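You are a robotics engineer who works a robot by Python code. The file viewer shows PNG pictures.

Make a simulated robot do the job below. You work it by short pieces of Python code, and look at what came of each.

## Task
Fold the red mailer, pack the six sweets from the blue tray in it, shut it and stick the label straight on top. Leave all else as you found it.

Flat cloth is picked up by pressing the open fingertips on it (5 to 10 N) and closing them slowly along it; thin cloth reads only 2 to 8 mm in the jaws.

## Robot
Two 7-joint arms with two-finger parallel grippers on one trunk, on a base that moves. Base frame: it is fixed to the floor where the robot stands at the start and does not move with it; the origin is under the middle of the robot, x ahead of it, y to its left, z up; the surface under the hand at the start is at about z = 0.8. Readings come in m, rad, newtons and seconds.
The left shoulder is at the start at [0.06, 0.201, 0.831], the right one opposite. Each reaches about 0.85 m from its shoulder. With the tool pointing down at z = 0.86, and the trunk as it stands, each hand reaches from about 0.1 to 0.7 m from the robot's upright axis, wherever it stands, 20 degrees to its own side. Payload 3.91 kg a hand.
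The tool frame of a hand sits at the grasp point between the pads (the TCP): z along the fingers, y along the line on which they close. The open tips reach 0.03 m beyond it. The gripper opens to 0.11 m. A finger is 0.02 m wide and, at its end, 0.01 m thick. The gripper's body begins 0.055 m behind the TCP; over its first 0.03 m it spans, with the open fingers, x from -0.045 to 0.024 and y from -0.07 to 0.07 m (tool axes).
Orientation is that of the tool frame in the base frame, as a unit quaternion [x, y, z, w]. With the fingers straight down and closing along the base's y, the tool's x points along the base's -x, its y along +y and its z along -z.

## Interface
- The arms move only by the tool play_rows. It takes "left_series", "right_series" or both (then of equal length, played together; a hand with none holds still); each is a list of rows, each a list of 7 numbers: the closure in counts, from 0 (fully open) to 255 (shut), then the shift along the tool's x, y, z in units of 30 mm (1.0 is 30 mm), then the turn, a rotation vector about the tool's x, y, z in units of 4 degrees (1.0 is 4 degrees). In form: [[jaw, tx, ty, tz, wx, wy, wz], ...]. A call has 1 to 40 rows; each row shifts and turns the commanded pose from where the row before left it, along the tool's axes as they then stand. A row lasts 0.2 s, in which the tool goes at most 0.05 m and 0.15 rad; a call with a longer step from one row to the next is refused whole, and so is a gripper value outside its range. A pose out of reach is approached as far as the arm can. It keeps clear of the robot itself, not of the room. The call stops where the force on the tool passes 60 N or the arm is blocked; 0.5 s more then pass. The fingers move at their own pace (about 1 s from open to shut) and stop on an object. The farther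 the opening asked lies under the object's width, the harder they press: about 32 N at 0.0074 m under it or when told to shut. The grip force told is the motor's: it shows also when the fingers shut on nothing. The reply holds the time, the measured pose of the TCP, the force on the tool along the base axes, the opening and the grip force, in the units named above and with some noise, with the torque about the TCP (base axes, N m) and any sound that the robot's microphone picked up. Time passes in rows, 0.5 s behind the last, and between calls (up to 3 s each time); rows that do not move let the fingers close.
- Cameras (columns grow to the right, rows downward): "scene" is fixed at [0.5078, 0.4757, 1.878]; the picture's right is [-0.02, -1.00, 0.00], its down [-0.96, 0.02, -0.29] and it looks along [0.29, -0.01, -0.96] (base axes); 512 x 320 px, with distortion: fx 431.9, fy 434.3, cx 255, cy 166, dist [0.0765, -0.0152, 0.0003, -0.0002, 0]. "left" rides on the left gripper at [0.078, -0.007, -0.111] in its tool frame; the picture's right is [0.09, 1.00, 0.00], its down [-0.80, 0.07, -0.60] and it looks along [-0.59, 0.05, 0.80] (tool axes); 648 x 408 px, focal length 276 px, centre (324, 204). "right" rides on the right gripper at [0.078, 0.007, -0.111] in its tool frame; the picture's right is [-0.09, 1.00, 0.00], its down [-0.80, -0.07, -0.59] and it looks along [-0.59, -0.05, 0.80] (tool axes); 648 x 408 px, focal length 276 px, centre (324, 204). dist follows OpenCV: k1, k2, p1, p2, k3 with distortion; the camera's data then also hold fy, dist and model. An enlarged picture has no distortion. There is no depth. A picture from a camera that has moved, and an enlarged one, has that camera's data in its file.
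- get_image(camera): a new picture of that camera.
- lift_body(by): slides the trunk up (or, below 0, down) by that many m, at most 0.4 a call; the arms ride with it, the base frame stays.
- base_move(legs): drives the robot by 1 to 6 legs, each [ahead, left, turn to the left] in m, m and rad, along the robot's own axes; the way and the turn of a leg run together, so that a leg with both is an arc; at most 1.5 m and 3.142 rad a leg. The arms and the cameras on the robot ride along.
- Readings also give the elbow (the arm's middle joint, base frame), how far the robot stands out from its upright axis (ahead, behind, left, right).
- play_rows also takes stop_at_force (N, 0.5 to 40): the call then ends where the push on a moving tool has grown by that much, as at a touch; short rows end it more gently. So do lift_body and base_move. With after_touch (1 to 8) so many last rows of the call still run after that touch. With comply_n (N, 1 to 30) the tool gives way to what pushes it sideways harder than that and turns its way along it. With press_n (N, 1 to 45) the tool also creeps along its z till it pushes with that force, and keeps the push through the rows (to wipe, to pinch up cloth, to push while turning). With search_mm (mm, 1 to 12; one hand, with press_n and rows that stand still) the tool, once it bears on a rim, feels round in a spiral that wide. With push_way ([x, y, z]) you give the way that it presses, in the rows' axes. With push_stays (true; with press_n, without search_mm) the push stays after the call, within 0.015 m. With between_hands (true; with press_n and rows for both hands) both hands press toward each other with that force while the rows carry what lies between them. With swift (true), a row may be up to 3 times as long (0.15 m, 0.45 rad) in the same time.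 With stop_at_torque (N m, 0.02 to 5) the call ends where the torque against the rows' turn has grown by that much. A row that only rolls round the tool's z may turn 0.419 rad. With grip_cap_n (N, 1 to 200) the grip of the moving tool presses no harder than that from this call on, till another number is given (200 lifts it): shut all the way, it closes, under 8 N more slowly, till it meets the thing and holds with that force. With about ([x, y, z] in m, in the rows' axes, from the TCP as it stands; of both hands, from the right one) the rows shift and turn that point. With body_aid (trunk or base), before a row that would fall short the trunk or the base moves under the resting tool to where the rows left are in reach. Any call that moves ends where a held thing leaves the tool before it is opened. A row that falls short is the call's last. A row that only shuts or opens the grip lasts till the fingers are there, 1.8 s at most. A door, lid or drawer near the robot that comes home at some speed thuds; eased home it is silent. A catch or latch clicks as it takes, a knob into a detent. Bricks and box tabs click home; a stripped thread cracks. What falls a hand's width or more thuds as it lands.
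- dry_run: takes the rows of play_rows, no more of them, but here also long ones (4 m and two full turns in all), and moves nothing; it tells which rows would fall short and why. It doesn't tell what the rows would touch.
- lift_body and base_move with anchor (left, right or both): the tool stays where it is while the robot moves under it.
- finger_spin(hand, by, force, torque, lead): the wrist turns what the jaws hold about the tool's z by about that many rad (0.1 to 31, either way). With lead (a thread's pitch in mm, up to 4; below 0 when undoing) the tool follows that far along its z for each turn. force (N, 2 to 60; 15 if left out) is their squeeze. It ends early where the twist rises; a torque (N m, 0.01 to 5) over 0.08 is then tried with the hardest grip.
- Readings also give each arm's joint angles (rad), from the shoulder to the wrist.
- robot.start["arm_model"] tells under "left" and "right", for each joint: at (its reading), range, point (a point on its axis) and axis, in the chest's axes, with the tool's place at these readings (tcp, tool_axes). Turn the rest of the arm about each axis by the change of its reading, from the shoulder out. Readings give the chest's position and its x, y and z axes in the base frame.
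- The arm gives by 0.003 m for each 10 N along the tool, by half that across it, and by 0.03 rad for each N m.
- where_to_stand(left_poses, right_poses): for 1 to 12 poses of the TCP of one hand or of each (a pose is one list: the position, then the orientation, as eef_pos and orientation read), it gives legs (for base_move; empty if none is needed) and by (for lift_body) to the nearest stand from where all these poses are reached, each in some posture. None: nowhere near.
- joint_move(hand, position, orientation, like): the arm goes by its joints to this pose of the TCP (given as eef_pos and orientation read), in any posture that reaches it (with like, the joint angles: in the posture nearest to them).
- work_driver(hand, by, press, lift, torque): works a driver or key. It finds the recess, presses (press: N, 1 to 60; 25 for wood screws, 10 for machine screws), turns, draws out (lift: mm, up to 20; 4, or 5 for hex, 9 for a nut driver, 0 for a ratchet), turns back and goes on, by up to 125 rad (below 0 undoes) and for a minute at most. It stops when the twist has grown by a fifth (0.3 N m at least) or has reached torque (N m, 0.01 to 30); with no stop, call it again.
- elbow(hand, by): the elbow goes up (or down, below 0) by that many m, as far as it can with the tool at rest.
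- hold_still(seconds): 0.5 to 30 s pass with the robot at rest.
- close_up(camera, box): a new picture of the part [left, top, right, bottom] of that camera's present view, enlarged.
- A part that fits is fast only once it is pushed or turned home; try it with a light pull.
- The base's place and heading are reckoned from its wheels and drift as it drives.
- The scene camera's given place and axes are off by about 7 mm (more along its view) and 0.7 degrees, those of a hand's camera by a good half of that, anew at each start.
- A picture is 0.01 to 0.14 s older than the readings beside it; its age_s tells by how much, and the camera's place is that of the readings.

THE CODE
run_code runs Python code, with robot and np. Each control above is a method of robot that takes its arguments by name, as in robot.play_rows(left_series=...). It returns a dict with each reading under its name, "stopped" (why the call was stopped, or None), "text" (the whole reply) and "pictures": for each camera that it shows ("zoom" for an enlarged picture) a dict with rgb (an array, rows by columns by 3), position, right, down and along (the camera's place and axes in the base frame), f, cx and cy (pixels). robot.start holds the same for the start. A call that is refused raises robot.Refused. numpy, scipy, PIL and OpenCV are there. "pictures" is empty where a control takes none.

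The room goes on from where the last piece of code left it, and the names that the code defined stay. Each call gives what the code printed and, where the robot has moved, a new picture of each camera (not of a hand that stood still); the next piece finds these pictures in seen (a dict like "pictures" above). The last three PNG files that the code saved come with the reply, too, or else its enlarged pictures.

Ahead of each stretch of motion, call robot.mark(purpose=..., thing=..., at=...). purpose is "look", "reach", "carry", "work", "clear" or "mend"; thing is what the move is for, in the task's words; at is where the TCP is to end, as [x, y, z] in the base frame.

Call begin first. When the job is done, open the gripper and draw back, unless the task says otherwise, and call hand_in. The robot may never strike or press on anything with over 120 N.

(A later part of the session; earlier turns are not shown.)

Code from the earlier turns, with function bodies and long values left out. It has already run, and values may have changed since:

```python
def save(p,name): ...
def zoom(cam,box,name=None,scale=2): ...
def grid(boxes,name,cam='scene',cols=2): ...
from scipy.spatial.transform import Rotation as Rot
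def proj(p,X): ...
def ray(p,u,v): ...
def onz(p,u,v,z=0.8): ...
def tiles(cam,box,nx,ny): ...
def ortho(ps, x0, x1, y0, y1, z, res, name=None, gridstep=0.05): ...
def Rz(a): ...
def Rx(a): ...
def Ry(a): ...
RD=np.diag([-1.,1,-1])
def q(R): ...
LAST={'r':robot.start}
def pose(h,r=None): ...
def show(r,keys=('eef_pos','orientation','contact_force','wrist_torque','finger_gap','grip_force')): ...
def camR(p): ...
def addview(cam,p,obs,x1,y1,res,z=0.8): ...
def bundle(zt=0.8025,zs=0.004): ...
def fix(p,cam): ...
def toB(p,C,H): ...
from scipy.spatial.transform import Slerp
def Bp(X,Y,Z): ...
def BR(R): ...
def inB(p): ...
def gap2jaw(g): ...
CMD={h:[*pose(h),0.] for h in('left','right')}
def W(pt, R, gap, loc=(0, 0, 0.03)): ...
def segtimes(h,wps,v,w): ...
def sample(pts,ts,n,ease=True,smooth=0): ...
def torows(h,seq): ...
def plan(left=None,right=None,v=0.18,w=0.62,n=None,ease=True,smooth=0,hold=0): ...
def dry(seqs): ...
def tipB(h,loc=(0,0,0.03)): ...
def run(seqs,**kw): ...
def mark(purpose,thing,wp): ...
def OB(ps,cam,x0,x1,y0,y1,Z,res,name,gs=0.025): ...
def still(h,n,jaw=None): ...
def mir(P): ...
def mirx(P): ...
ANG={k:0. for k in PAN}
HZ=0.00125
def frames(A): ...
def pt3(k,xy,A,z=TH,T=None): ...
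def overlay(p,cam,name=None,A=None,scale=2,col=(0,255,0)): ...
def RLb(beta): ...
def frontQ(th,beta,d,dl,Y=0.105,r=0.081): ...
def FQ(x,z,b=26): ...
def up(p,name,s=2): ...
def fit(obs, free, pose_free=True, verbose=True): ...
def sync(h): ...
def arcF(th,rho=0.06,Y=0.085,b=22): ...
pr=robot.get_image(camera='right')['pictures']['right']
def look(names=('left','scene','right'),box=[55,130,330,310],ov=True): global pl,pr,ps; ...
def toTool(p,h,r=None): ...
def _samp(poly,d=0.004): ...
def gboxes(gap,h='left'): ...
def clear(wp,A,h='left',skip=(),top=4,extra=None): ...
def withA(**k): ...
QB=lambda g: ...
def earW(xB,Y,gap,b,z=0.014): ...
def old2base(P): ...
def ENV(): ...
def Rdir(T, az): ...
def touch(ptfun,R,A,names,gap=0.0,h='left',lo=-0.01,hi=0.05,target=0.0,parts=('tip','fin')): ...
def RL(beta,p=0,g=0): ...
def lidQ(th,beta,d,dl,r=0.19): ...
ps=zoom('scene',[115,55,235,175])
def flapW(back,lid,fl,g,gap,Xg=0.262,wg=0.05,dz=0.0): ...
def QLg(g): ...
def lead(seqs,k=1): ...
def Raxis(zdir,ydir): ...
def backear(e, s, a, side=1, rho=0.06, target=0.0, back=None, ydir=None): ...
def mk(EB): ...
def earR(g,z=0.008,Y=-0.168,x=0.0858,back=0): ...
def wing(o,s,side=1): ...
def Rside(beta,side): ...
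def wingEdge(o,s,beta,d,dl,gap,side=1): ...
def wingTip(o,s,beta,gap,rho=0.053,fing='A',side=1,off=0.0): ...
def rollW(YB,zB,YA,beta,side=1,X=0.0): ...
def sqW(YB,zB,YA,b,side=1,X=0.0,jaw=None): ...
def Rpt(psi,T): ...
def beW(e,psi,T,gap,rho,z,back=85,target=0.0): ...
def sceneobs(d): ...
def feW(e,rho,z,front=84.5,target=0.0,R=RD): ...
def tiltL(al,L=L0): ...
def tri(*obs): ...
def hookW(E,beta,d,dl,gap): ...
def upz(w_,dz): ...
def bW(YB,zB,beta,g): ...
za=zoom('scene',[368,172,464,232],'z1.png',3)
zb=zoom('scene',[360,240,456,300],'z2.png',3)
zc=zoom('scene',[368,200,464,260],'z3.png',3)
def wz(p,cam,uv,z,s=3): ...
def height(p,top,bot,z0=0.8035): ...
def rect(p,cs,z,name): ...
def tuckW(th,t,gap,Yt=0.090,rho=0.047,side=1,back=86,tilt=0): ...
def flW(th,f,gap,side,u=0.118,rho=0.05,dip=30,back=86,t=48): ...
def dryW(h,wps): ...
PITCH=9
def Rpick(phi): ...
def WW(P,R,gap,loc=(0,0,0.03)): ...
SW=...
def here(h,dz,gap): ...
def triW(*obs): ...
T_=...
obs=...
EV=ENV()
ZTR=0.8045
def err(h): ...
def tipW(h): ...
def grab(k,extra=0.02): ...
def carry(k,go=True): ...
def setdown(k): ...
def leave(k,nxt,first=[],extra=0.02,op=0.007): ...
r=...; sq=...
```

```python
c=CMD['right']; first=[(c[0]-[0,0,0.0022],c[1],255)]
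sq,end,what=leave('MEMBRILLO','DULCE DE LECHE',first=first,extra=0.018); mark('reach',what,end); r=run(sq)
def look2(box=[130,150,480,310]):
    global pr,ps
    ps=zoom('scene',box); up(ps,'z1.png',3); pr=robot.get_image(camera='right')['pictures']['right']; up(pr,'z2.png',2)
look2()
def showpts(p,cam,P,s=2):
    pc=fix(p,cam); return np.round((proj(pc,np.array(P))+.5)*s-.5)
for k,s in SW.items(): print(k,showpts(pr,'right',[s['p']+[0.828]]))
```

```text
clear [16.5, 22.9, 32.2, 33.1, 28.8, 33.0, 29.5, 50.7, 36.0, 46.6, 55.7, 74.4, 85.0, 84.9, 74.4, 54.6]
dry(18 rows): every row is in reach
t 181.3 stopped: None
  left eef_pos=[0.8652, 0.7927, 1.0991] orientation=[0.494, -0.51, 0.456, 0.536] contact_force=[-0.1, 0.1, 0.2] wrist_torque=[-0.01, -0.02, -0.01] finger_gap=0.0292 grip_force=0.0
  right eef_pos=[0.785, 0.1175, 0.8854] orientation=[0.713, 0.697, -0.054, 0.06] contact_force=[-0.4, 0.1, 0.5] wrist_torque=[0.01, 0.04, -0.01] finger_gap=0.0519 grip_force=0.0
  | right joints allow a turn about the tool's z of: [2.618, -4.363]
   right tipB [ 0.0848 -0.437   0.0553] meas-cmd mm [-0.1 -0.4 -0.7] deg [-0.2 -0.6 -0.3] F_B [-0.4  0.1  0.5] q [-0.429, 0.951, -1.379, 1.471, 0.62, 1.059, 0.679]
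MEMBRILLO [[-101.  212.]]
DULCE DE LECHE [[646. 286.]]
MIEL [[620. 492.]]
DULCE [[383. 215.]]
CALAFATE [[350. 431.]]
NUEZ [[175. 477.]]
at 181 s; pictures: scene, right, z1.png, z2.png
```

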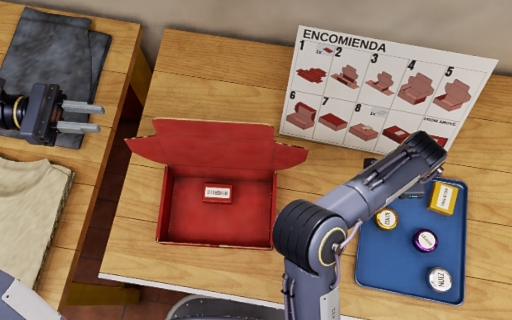

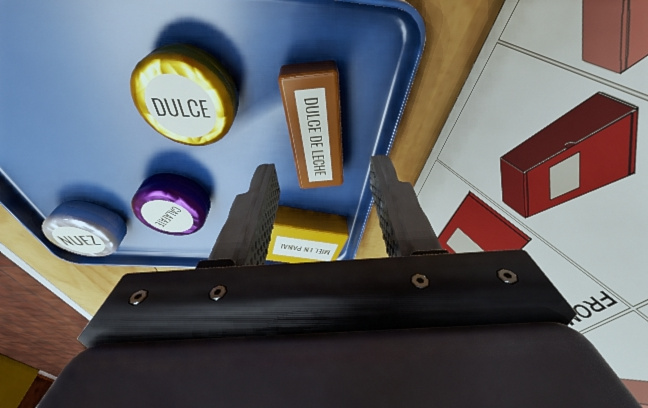

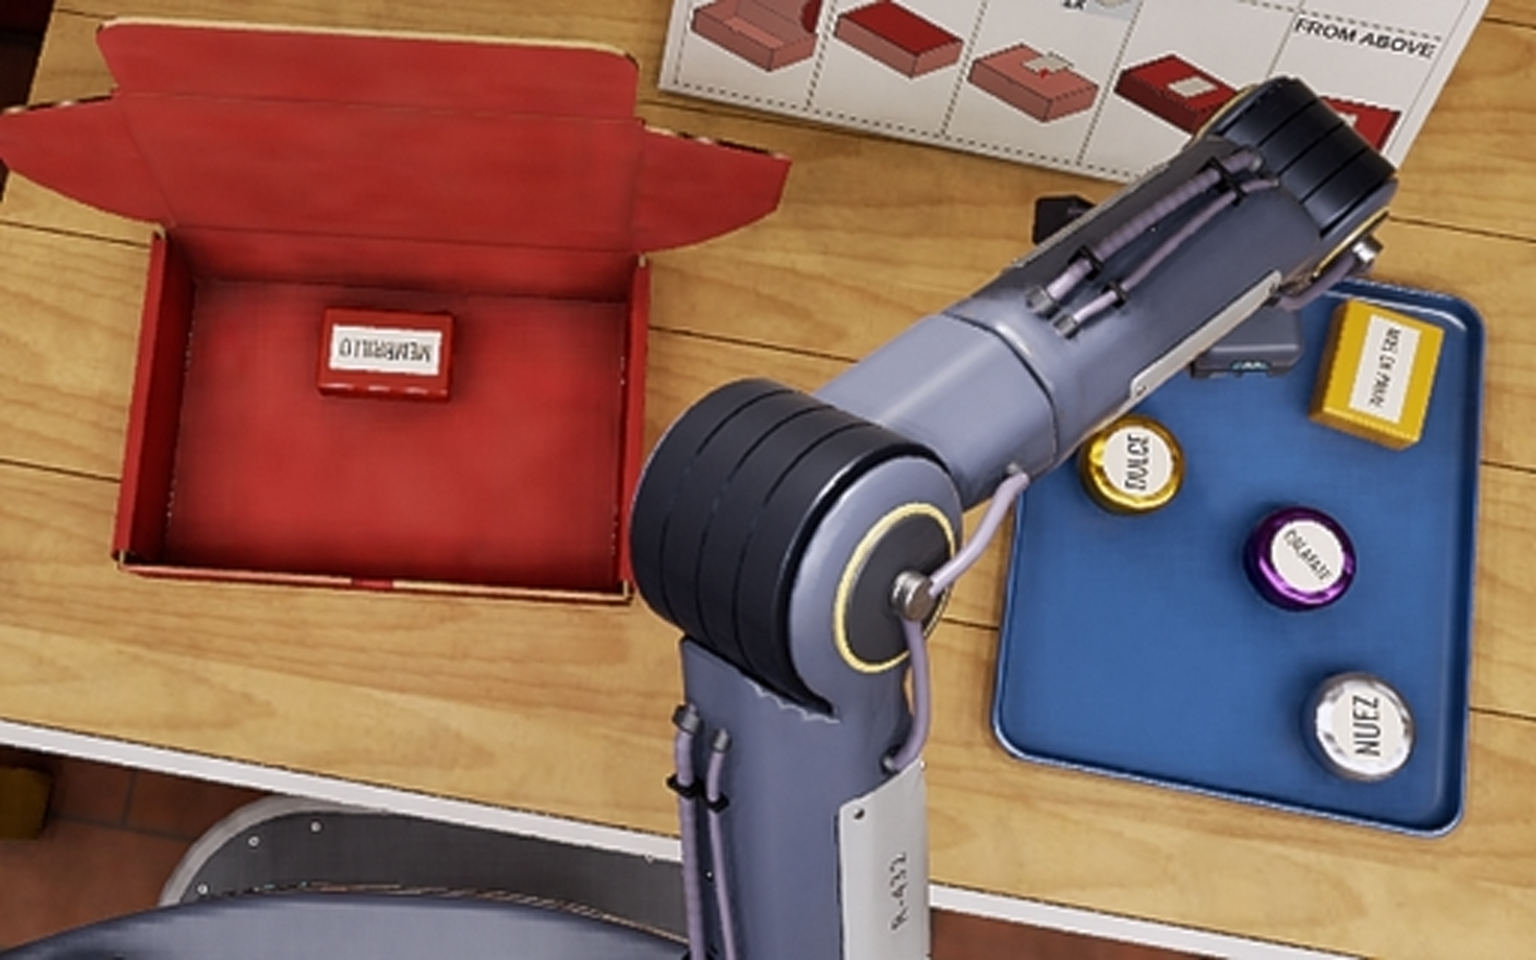

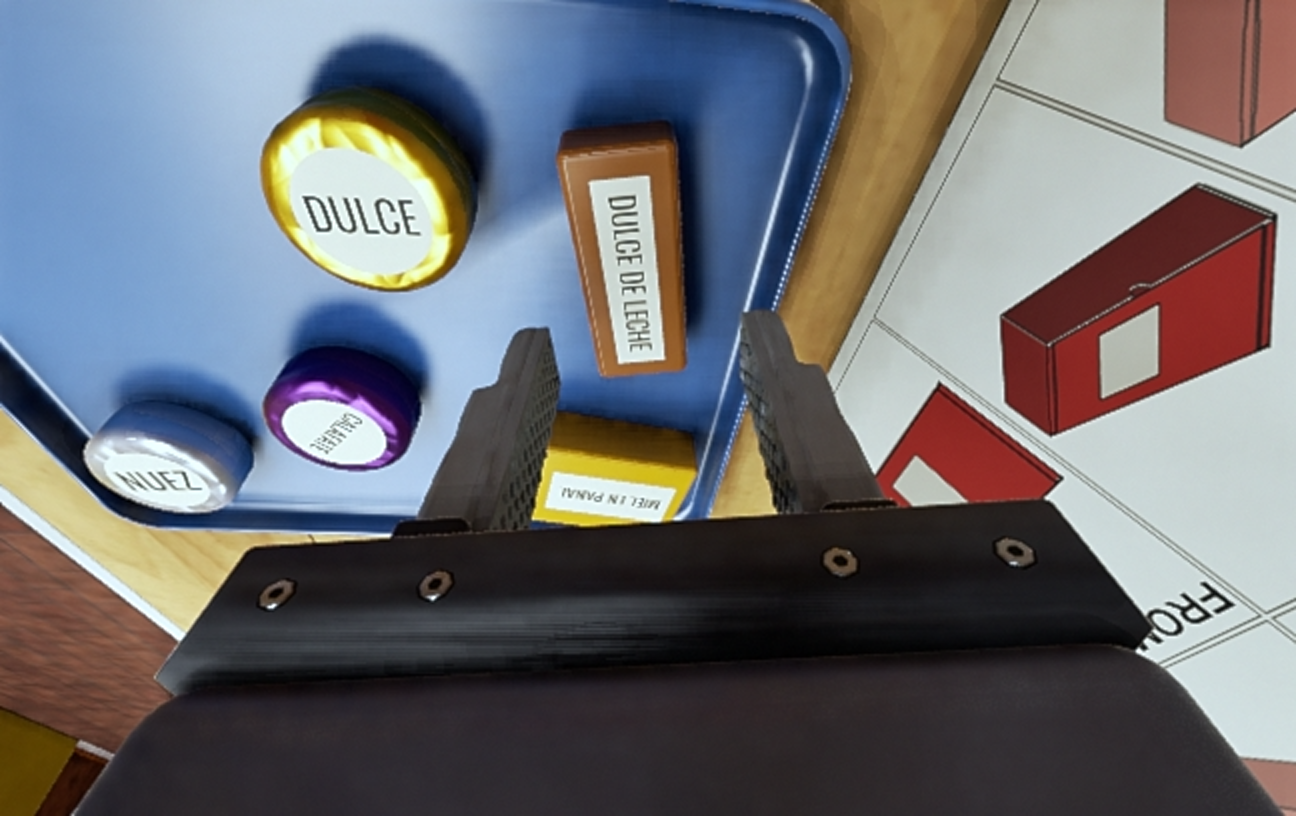

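```python
p,R=pose('right'); g=LAST['r']['right_finger_gap']
print('finger corners',showpts(pr,'right',[p+R@[0.009,-g/2,0.03],p+R@[0.009,g/2,0.03],p+R@[-0.009,-g/2,0.03],p+R@[-0.009,g/2,0.03]]))
T_=[triW((pr,'right',a_,2),(za,'scene',b_,3)) for a_,b_ in [((589,181),(259,329)),((649,176),(249,222)),((665,360),(689,221)),((618,364),(700,327))]]
for t_ in T_: print(t_)
for z_ in (0.823,0.826): 
    P=np.array([wz(pr,'right',a_,z_,2) for a_ in [(589,181),(649,176),(665,360),(618,364)]]); print(z_,np.round(P.mean(0),4),np.round(np.linalg.norm(P[2]-P[1]),4),np.degrees(np.arctan2(*(P[2]+P[3]-P[0]-P[1])[[1,0]])))
for nm,a_,p_,b_ in [('gold',(361,216),zc,(325,296)),('purple',(335,432),zc,(941,638)),('nuez',(158,479),zb,(1288,621)),('miel',(611,497),za,(1220,403))]:
    print(nm,triW((pr,'right',a_,2),(p_,'scene',b_,3)),np.round(wz(pr,'right',a_,0.829,2),4))
```

```text
finger corners [[555. 320.]
 [739. 306.]
 [566. 373.]
 [738. 361.]]
(array([0.7728, 0.1466, 0.8254]), [1.5, 1.5])
(array([0.7901, 0.1459, 0.8247]), [1.4, 1.4])
(array([0.7892, 0.0752, 0.8222]), [1.0, 1.0])
(array([0.7715, 0.0767, 0.8241]), [1.3, 1.3])
0.823 [0.7802 0.1119 0.823 ] 0.07 -91.16629450296813
0.826 [0.7804 0.1138 0.826 ] 0.0687 -91.16629450296816
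gold (array([0.7071, 0.1464, 0.8315]), [1.8, 1.8]) [0.7058 0.1472 0.829 ]
purple (array([0.6529, 0.0588, 0.8298]), [2.0, 2.0]) [0.652  0.0603 0.829 ]
nuez (array([0.563 , 0.0404, 0.8307]), [2.2, 2.2]) [0.5608 0.0412 0.829 ]
miel (array([ 0.7568, -0.0011,  0.8288]), [1.0, 1.0]) [7.561e-01 2.000e-04 8.290e-01]
at 181 s; pictures: none, as the robot has not moved
```

```python
SW['DULCE DE LECHE']['p']=[0.7808,0.1128]; SW['MIEL']['p']=[0.7572,0.0012]; SW['DULCE']['p']=[0.7075,0.1465]; SW['CALAFATE']['p']=[0.6535,0.0595]; SW['NUEZ']['p']=[0.564,0.0403]
def setdown(k):
    s=SW[k]; X,Y=s['to']; zt=s['tip'][2]-ZTR+0.0025-0.002; g=W((X,Y,zt),Ry(-PITCH)@RD,0); g=(g[0]-err('right'),g[1],255); p0=CMD['right'][0]
    return [(p0+(g[0]-p0)*u,g[1],255) for u in (0.7,1.0)]
def cycle(k,nxt,extra=0.018,op=0.007):
    r=grab(k,extra)
    if abs(r['right_finger_gap']-SW[k]['w'])>0.005 or r['stopped']: print('CHECK GRIP'); return False
    r=carry(k)
    if r['stopped'] or abs(r['right_finger_gap']-SW[k]['w'])>0.005 or np.linalg.norm(r['right_contact_force'])>3.5: print('CHECK CARRY'); return False
    sq={'right':setdown(k)}; r=run(sq)
    if r['right_contact_force'][2]>14: print('CHECK SET'); return False
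    if nxt is None: return True
    sq,end,what=leave(k,nxt,extra=extra,op=op); mark('reach',what,end); r=run(sq); return True
print(cycle('DULCE DE LECHE','MIEL'))
look2()
```

```text
t 184.4 stopped: None
  left eef_pos=[0.8653, 0.7926, 1.0991] orientation=[0.494, -0.51, 0.456, 0.536] contact_force=[0.0, 0.2, -0.2] wrist_torque=[-0.02, -0.03, 0.0] finger_gap=0.0292 grip_force=0.1
  right eef_pos=[0.7818, 0.1176, 0.8435] orientation=[0.712, 0.698, -0.056, 0.059] contact_force=[0.2, 0.1, 0.8] wrist_torque=[0.02, 0.03, 0.04] finger_gap=0.0337 grip_force=9.0
  | left_mean force: [0.05, 0.29, -0.15]
  | right_mean force: [-0.11, -0.14, 0.36]
  | right joints allow a turn about the tool's z of: [2.618, -4.538]
   right tipB [ 0.0815 -0.4373  0.0134] meas-cmd mm [ 0.8 -0.3  1.6] deg [-0.3 -0.3 -0.1] F_B [0.2 0.1 0.8] q [-0.386, 1.007, -1.325, 1.522, 0.679, 0.962, 0.642]
tip [0.7819 0.1127 0.8139]
clear [33.7, 55.8, 72.6, 86.3, 97.9, 84.4, 72.5, 62.6, 48.5, 51.8, 60.1, 55.0, 36.1, 36.4, 40.7, 49.6, 44.0, 38.0, 24.0, 9.4, 8.7]
tips [[0.003, -0.168, 0.122], [0.007, -0.126, 0.122], [0.013, -0.081, 0.122], [0.019, -0.036, 0.122], [0.024, 0.009, 0.122], [0.03, 0.05, 0.114], [0.034, 0.076, 0.088], [0.036, 0.084, 0.053], [0.037, 0.085, 0.025]]
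dry(21 rows): every row is in reach
t 189.1 stopped: None
  left eef_pos=[0.8653, 0.7931, 1.0989] orientation=[0.493, -0.511, 0.456, 0.536] contact_force=[-0.5, -0.2, 0.8] wrist_torque=[0.0, -0.02, 0.01] finger_gap=0.0292 grip_force=0.0
  right eef_pos=[0.7781, 0.6383, 0.8475] orientation=[0.043, 0.996, -0.007, 0.084] contact_force=[0.3, 0.0, -0.6] wrist_torque=[-0.02, -0.03, -0.04] finger_gap=0.0337 grip_force=9.7
  | right joints allow a turn about the tool's z of: [2.967, -4.363]
   right tipB [0.0402 0.086  0.0174] meas-cmd mm [ 2.9  1.  -7.5] deg [-0.4 -0.6 -0.3] F_B [ 0.3  0.  -0.6] q [-1.246, 1.176, -0.911, 1.491, 0.574, 0.901, 0.318]
t 189.9 stopped: None
  left eef_pos=[0.8654, 0.7932, 1.0989] orientation=[0.493, -0.511, 0.456, 0.537] contact_force=[0.3, -0.2, -0.4] wrist_torque=[-0.04, 0.03, 0.04] finger_gap=0.0292 grip_force=0.1
  right eef_pos=[0.7746, 0.6355, 0.842] orientation=[0.042, 0.996, -0.006, 0.084] contact_force=[0.5, -0.4, -0.8] wrist_torque=[0.03, 0.01, -0.02] finger_gap=0.0337 grip_force=9.7
  | right joints allow a turn about the tool's z of: [2.967, -4.363]
   right tipB [0.0369 0.083  0.0119] meas-cmd mm [ 2.3 -0.7 -5.6] deg [-0.3 -0.6 -0.2] F_B [ 0.5 -0.4 -0.8] q [-1.246, 1.178, -0.904, 1.513, 0.578, 0.876, 0.311]
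clear [6.8, 20.3, 41.2, 47.1, 51.7, 34.1, 29.8, 28.2, 40.9, 66.8, 71.4, 93.4, 105.7, 103.8, 101.0, 90.8, 72.0, 54.6]
dry(19 rows): every row is in reach
t 195.3 stopped: None
  left eef_pos=[0.8653, 0.791, 1.0993] orientation=[0.494, -0.511, 0.456, 0.536] contact_force=[-0.5, 1.1, -0.4] wrist_torque=[0.0, 0.02, 0.01] finger_gap=0.0292 grip_force=0.1
  right eef_pos=[0.7519, 0.0033, 0.8854] orientation=[0.185, 0.979, -0.018, 0.083] contact_force=[1.2, 0.2, 0.4] wrist_torque=[0.0, 0.0, 0.04] finger_gap=0.0725 grip_force=0.0
  | right joints allow a turn about the tool's z of: [4.014, -2.793]
   right tipB [ 0.0653 -0.5504  0.0553] meas-cmd mm [-0.9  0.4 -0.7] deg [-0.5 -0.6 -0.1] F_B [1.2 0.3 0.4] q [0.024, 0.681, -1.002, 1.356, 0.482, 0.976, -0.691]
True
at 195 s; pictures: scene, right, z1.png, z2.png
```

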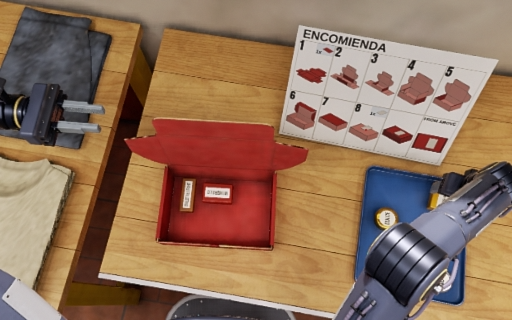

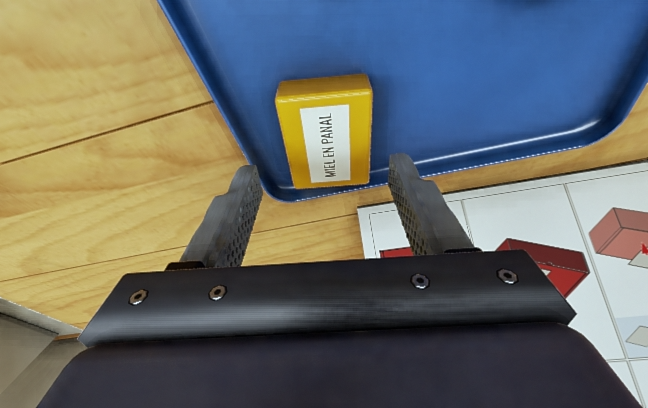

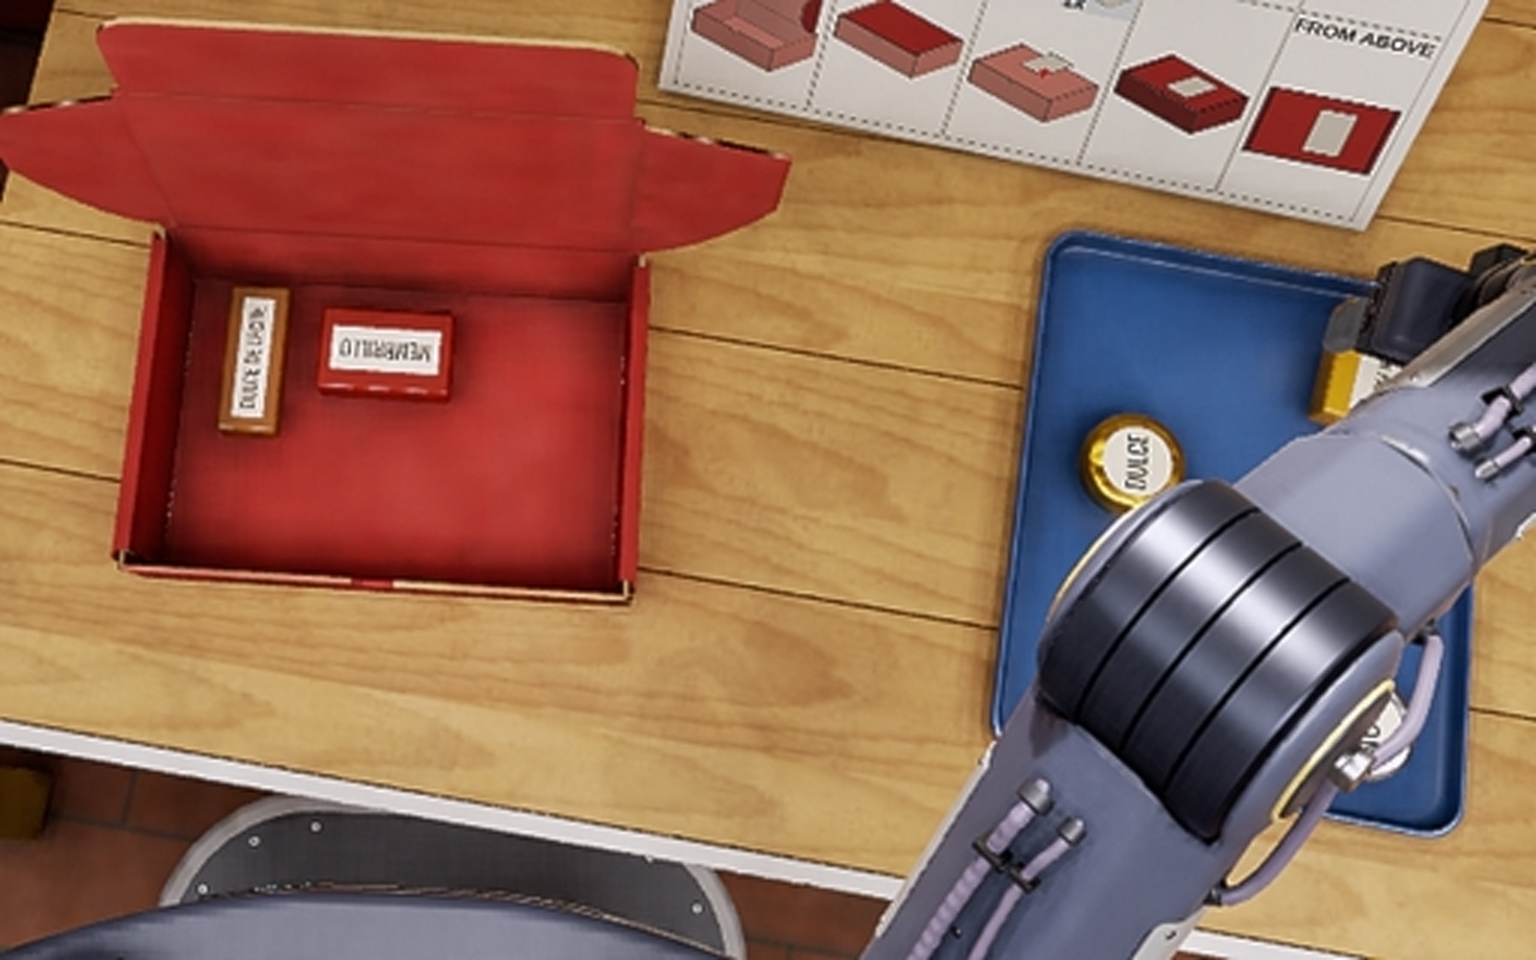

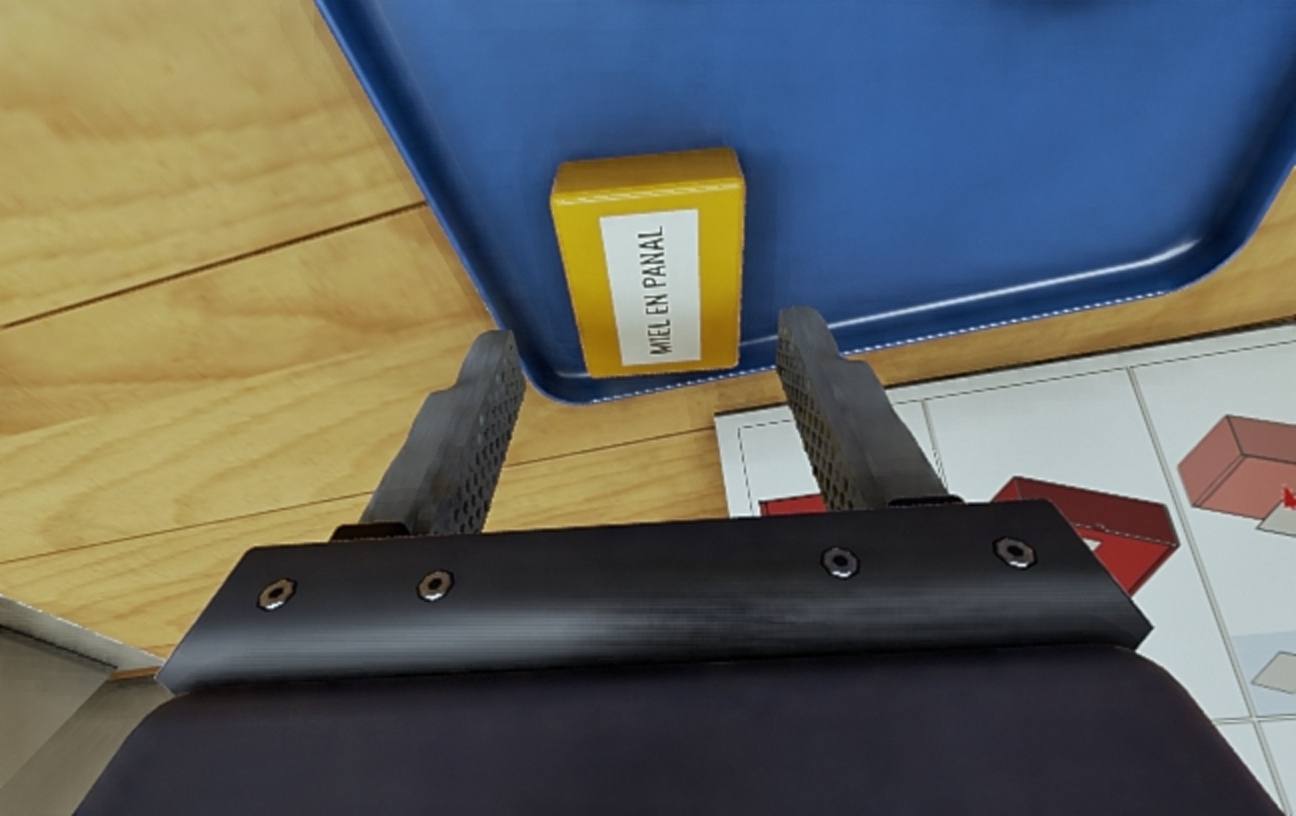

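```python
def setdown(k):
    s=SW[k]; X,Y=s['to']; zt=s['tip'][2]-ZTR+0.0025-0.0035; g=W((X,Y,zt),Ry(-PITCH)@RD,0); g=(g[0]-err('right')*[0.6,0.6,1],g[1],255); p0=CMD['right'][0]
    return [(p0+(g[0]-p0)*u,g[1],255) for u in (0.7,1.0)]
P=np.array([wz(pr,'right',a_,0.829,2) for a_ in [(600,217),(698,209),(700,360),(623,366)]]); print(np.round(P.mean(0),4))
print(cycle('MIEL','DULCE'))
look2()
```

```text
[0.7585 0.0044 0.829 ]
t 198.6 stopped: None
  left eef_pos=[0.8653, 0.7909, 1.0993] orientation=[0.494, -0.511, 0.456, 0.536] contact_force=[0.3, -0.4, -0.6] wrist_torque=[0.04, 0.01, 0.01] finger_gap=0.0292 grip_force=0.0
  right eef_pos=[0.7529, 0.0011, 0.8407] orientation=[0.185, 0.979, -0.018, 0.082] contact_force=[0.4, 0.6, -0.1] wrist_torque=[0.02, 0.04, 0.01] finger_gap=0.0547 grip_force=9.8
  | left_mean force: [0.53, -0.37, 0.0]
  | right_mean force: [-0.3, -0.16, 0.02]
  | right joints allow a turn about the tool's z of: [4.014, -2.967]
   right tipB [ 0.0665 -0.5525  0.0106] meas-cmd mm [-0.9 -1.4 -1.2] deg [-0.5 -0.5 -0.1] F_B [ 0.4  0.6 -0.1] q [0.091, 0.74, -0.935, 1.382, 0.524, 0.881, -0.726]
tip [ 0.7575 -0.0009  0.8111]
clear [34.5, 59.8, 82.0, 97.9, 105.7, 109.1, 86.3, 74.1, 63.3, 38.2, 36.9, 27.1, 6.4, 7.2, 7.3]
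tips [[0.021, -0.317, 0.114], [0.012, -0.273, 0.117], [0.006, -0.23, 0.12], [0.007, -0.187, 0.121], [0.019, -0.144, 0.122], [0.032, -0.107, 0.114], [0.039, -0.083, 0.086], [0.041, -0.076, 0.05], [0.042, -0.076, 0.022]]
dry(15 rows): every row is in reach
t 202.8 stopped: None
  left eef_pos=[0.8652, 0.793, 1.0974] orientation=[0.494, -0.51, 0.456, 0.536] contact_force=[0.0, -0.2, 0.5] wrist_torque=[-0.01, -0.02, 0.01] finger_gap=0.0292 grip_force=0.0
  right eef_pos=[0.7695, 0.4757, 0.8485] orientation=[0.042, 0.996, -0.007, 0.084] contact_force=[-0.1, -0.1, -1.1] wrist_torque=[0.0, 0.0, 0.0] finger_gap=0.0547 grip_force=9.4
  | right joints allow a turn about the tool's z of: [3.491, -4.189]
   right tipB [ 0.0448 -0.0767  0.0184] meas-cmd mm [ 2.4 -0.7 -3.8] deg [-0.4 -0.6 -0.2] F_B [-0.1 -0.1 -1.1] q [-1.07, 0.911, -0.949, 1.831, 0.489, 0.691, -0.016]
t 203.4 stopped: None
  left eef_pos=[0.8647, 0.7931, 1.0977] orientation=[0.494, -0.51, 0.456, 0.536] contact_force=[-0.5, 0.1, -0.7] wrist_torque=[0.0, -0.01, 0.02] finger_gap=0.0292 grip_force=0.0
  right eef_pos=[0.7685, 0.4761, 0.8397] orientation=[0.042, 0.995, -0.007, 0.085] contact_force=[0.5, -0.2, 9.7] wrist_torque=[-0.05, 0.04, -0.02] finger_gap=0.0547 grip_force=9.8
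  | right joints allow a turn about the tool's z of: [3.491, -4.189]
   right tipB [ 0.0438 -0.0764  0.0096] meas-cmd mm [ 2.8 -0.7  0.2] deg [-0.5 -0.7 -0.2] F_B [ 0.5 -0.2  9.7] q [-1.054, 0.923, -0.929, 1.841, 0.501, 0.658, -0.023]
clear [3.2, 1.8, 17.7, 31.8, 28.9, 56.8, 83.2, 101.3, 94.9, 75.4, 54.6]
dry(12 rows): every row is in reach
t 207.6 stopped: None
  left eef_pos=[0.8655, 0.7913, 1.0988] orientation=[0.494, -0.511, 0.456, 0.536] contact_force=[0.0, -0.1, 0.2] wrist_torque=[0.0, -0.02, -0.01] finger_gap=0.0292 grip_force=0.0
  right eef_pos=[0.7015, 0.1476, 0.8843] orientation=[0.131, 0.988, -0.014, 0.084] contact_force=[-0.2, 1.2, 0.2] wrist_torque=[-0.01, 0.0, 0.01] finger_gap=0.075 grip_force=0.1
  | right joints allow a turn about the tool's z of: [4.189, -2.967]
   right tipB [ 0.0036 -0.4101  0.0542] meas-cmd mm [-1.5 -0.1 -1.8] deg [-0.5 -0.7 -0.1] F_B [-0.3  1.2  0.2] q [-0.496, 0.457, -1.159, 1.885, 0.279, 0.712, -0.55]
True
at 208 s; pictures: scene, right, z1.png, z2.png
```

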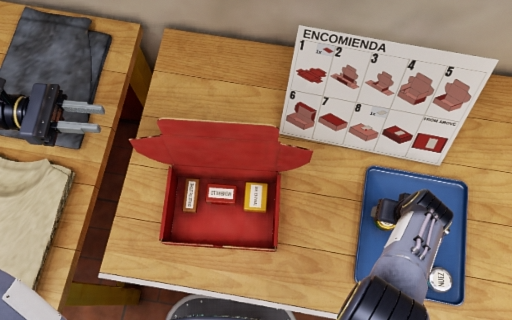

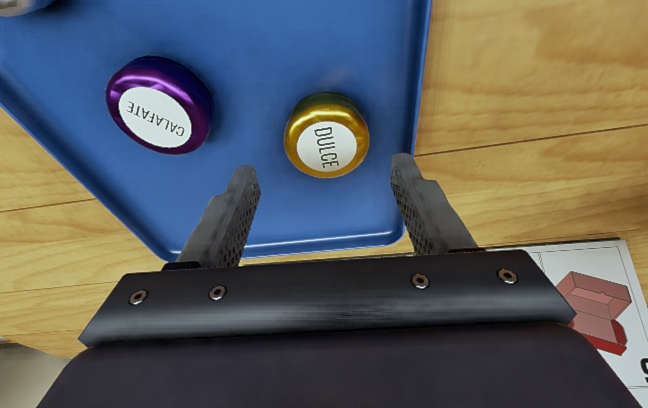

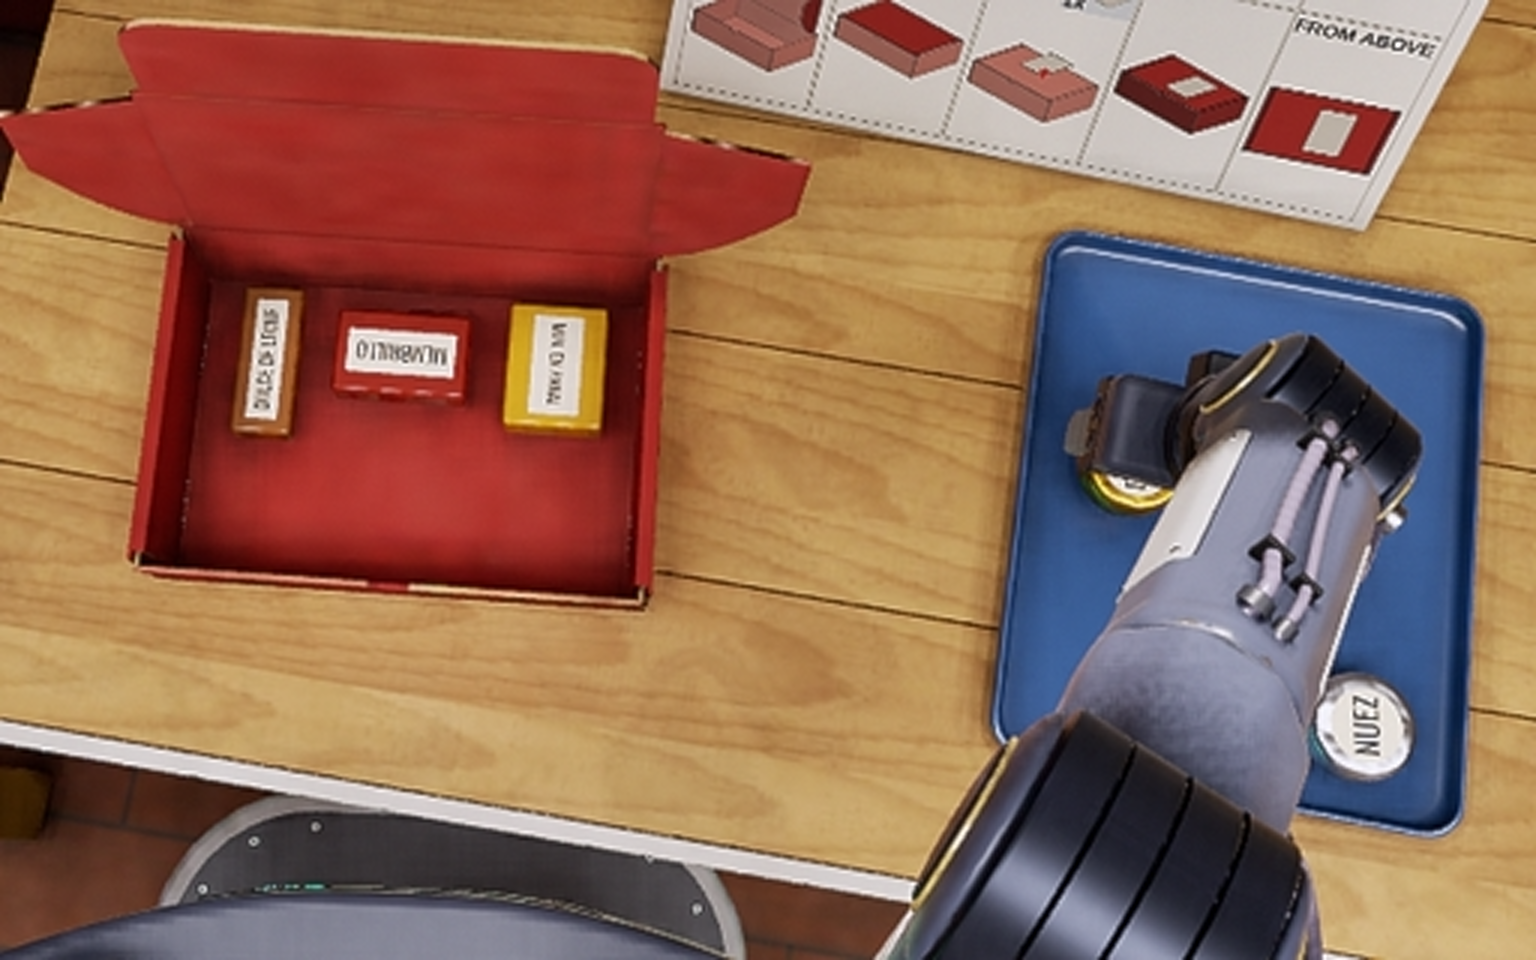

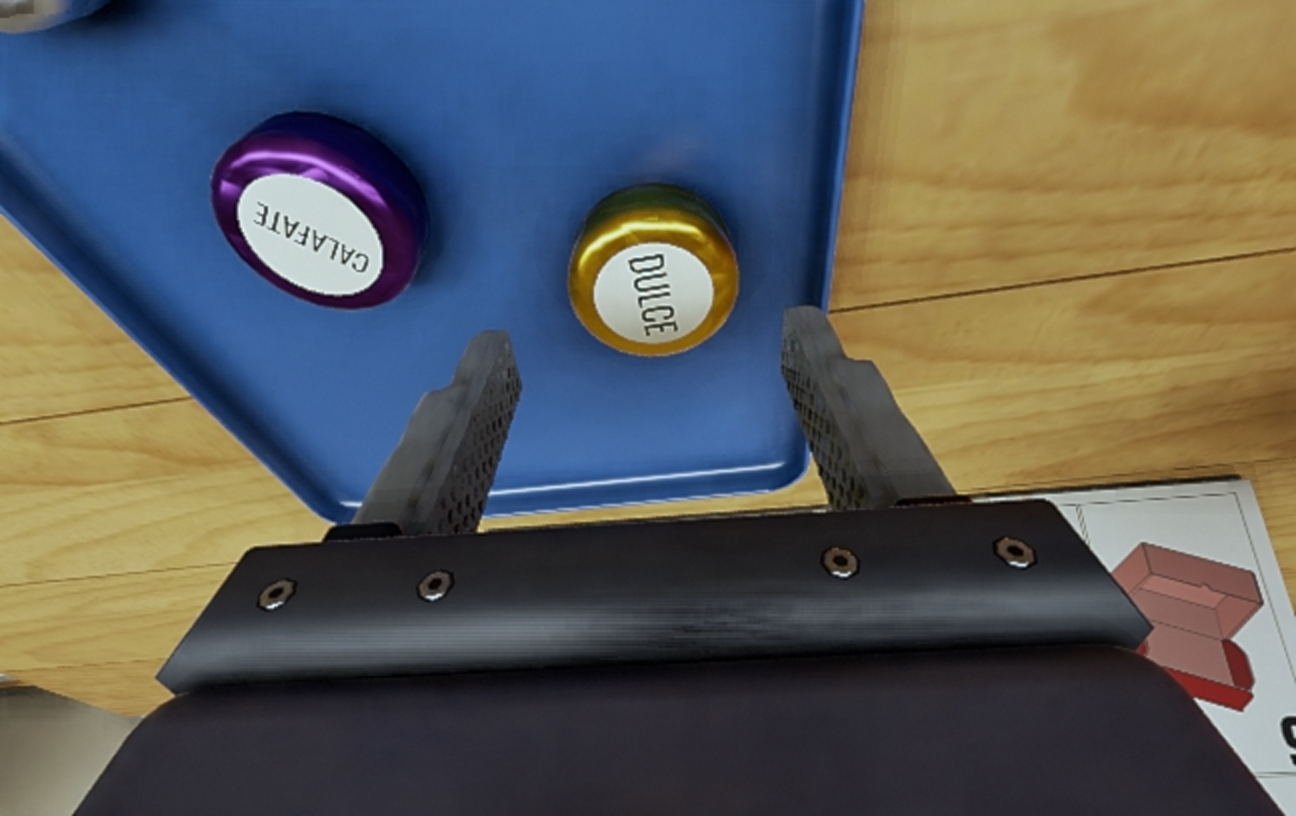

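```python
look(names=('scene',),box=[75,110,350,280],ov=False)
```

```text
at 208 s; pictures: z1.png
```

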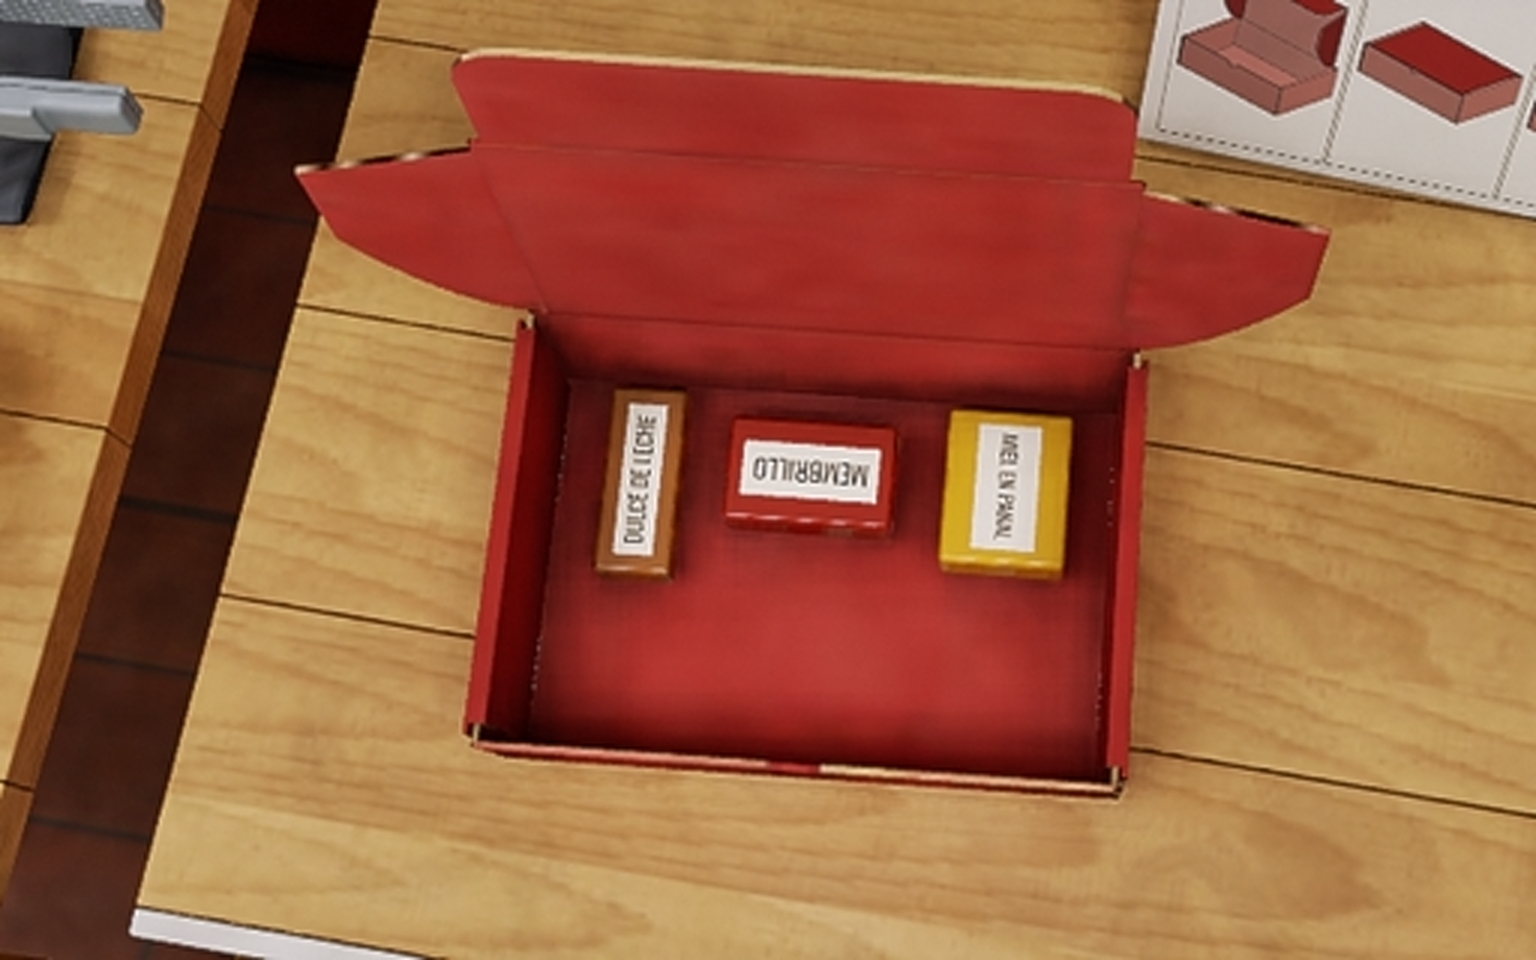

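```python
obs=sceneobs(dict(fwL=(472,742),fwR=(1117,787),fL=(295,169),fR=(1329,231),lidR=(1143,183),lidL=(470,139)))
obs+=[(ps,'scene','front',(-0.1683,-0.0105),(820,768),3,HZ),(ps,'scene','front',(-0.1683,0.0105),(767,764),3,HZ),(ps,'scene','floor',(0.046,-0.1255),(1112,497),3),(ps,'scene','floor',(-0.046,-0.1255),(1099,702),3),(ps,'scene','floor',(0.046,0.1255),(562,465),3),(ps,'scene','floor',(-0.046,0.1255),(538,662),3)]
fit(obs,['front','back']); EV=ENV()
for nm,uv in [('bar front',(634,579)),('red front',(806,535)),('miel front',(1001,577))]: print(nm,np.round(inB(wz(ps,'scene',uv,0.803)),4))
print('gold',np.round(wz(pr,'right',(653,295),0.829,2),4),'purple',np.round(wz(pr,'right',(311,238),0.829,2),4))
def carry(k,go=True):
    s=SW[k]; X,Y=s['to']; Rp=Ry(-PITCH)@RD; c=CMD['right']; zt=s['tip'][2]-ZTR+0.0025
    t0=c[0]+c[1][:,2]*0.03
    a=WW(t0+[0,0,0.04],c[1],0)
    d=W((X-0.015,-0.20,0.128),Rp,0); e=W((X,Y-0.022,0.132),Rp,0); f=W((X,Y,0.108),Rp,0); g=W((X,Y,zt+0.013),Rp,0)
    t1=t0+(d[0]+d[1][:,2]*0.03-t0)*0.3; t1[2]=0.905
    Rb=Slerp([0,1],Rot.from_matrix([c[1],BR(Rp)]))(0.35).as_matrix()
    sq=plan(right=[a,WW(t1,Rb,0),d,e,f+(0.15,),g+(0.17,)],v=0.23,w=0.7,smooth=0)
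    print('clear',[min(clear((x[0],x[1],gap2jaw(s['w'])),ANG,'right',extra={'sheet':EV['sheet']},top=1))[0] for x in sq['right']])
    dry(sq)
    if go: mark('carry','sweet '+k,g); return run(sq)
def leave(k,nxt,first=[],extra=0.02,op=0.007):
    s=SW[k]; X,Y=s['to']; Rp=Ry(-PITCH)@RD; gp=LAST['r']['right_finger_gap']+op
    base=first[-1] if first else tuple(CMD['right']); o=(base[0]+[0,0,0.001],base[1],gap2jaw(gp))
    keep=list(CMD['right']); CMD['right']=list(o)
    wps=[(o[0]+[0,0,0.10],o[1],o[2]),W((X-0.006,Y-0.025,0.13),Rp,gp)]
    if isinstance(nxt,str):
        n=SW[nxt]; pre=WW(n['p']+[ZTR+0.052],Rpick(n['phi']),n['w']+extra); Rs=Slerp([0,1],Rot.from_matrix([BR(Rp),pre[1]]))
        d=W((X-0.015,-0.19,0.122),Rp,gp); td=d[0]+d[1][:,2]*0.03; tp=np.r_[n['p'],0.9]
        wps+=[WW(td,Rs(0.25).as_matrix(),(gp+n['w']+extra)/2),WW(td+(tp-td)*0.85,Rs(0.88).as_matrix(),n['w']+extra),pre]; what='sweet '+nxt
    else: wps+=nxt[0]; what=nxt[1]
    s2=plan(right=wps,v=0.22,w=0.7,smooth=0); CMD['right']=keep
    print('clear',[min(clear(x,ANG,'right',extra={'sheet':EV['sheet']},top=1))[0] for x in s2['right']])
    sq={'right':list(first)+[o]+s2['right']}; dry(sq)
    return sq,wps[-1],what
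def setdown(k):
    s=SW[k]; X,Y=s['to']; zt=s['tip'][2]-ZTR+0.0025-0.002; g=W((X,Y,zt),Ry(-PITCH)@RD,0); g=(g[0]-err('right')*[0.6,0.6,1],g[1],255); p0=CMD['right'][0]
    return [(p0+(g[0]-p0)*u,g[1],255) for u in (0.7,1.0)]
SW['DULCE']['to']=(-0.041,0.074); SW['CALAFATE']['to']=(-0.037,-0.074); SW['NUEZ']['to']=(-0.022,0.0)
print(cycle('DULCE','CALAFATE'))
look2()
```

```text
shift mm [-1.4 -8.9] dH -0.31 {'front': np.float64(86.5), 'back': np.float64(86.0)} res mm [ 0.   0.8 -0.1 -0.1  0.5  0.6  1.   0.1  0.9 -0.5  0.4  0.1 -0.2 -0.4
  0.4 -0.2 -0.7  0.5  0.3 -0.5 -1.2 -1.1 -1.5  0.7]
{'C': array([0.73467121, 0.54629227]), 'H': np.float64(-4.958835591059165), 'ZT': 0.8005}
bar front [-0.0052  0.0858  0.0025]
red front [0.0199 0.0107 0.0025]
miel front [ 0.0065 -0.0783  0.0025]
gold [0.7076 0.1484 0.829 ] purple [0.6541 0.0613 0.829 ]
t 211.2 stopped: None
  left eef_pos=[0.8655, 0.7913, 1.0988] orientation=[0.494, -0.511, 0.456, 0.536] contact_force=[0.4, -0.1, -0.3] wrist_torque=[0.01, 0.01, -0.02] finger_gap=0.0292 grip_force=0.0
  right eef_pos=[0.7037, 0.1464, 0.8412] orientation=[0.132, 0.988, -0.016, 0.082] contact_force=[0.5, 0.0, 0.1] wrist_torque=[-0.01, 0.01, 0.0] finger_gap=0.0522 grip_force=9.6
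  | left_mean force: [0.11, -0.15, 0.14]
  | right_mean force: [-0.19, 0.05, -0.24]
  | right joints allow a turn about the tool's z of: [4.189, -3.142]
   right tipB [ 0.0086 -0.4023  0.0111] meas-cmd mm [-0.7 -1.4 -1.8] deg [-0.7 -0.4 -0.3] F_B [0.5 0.  0.1] q [-0.34, 0.532, -1.021, 1.911, 0.365, 0.597, -0.621]
tip [0.7084 0.1448 0.8116]
CHECK GRIP
False
at 211 s; pictures: scene, right, z1.png, z2.png
```

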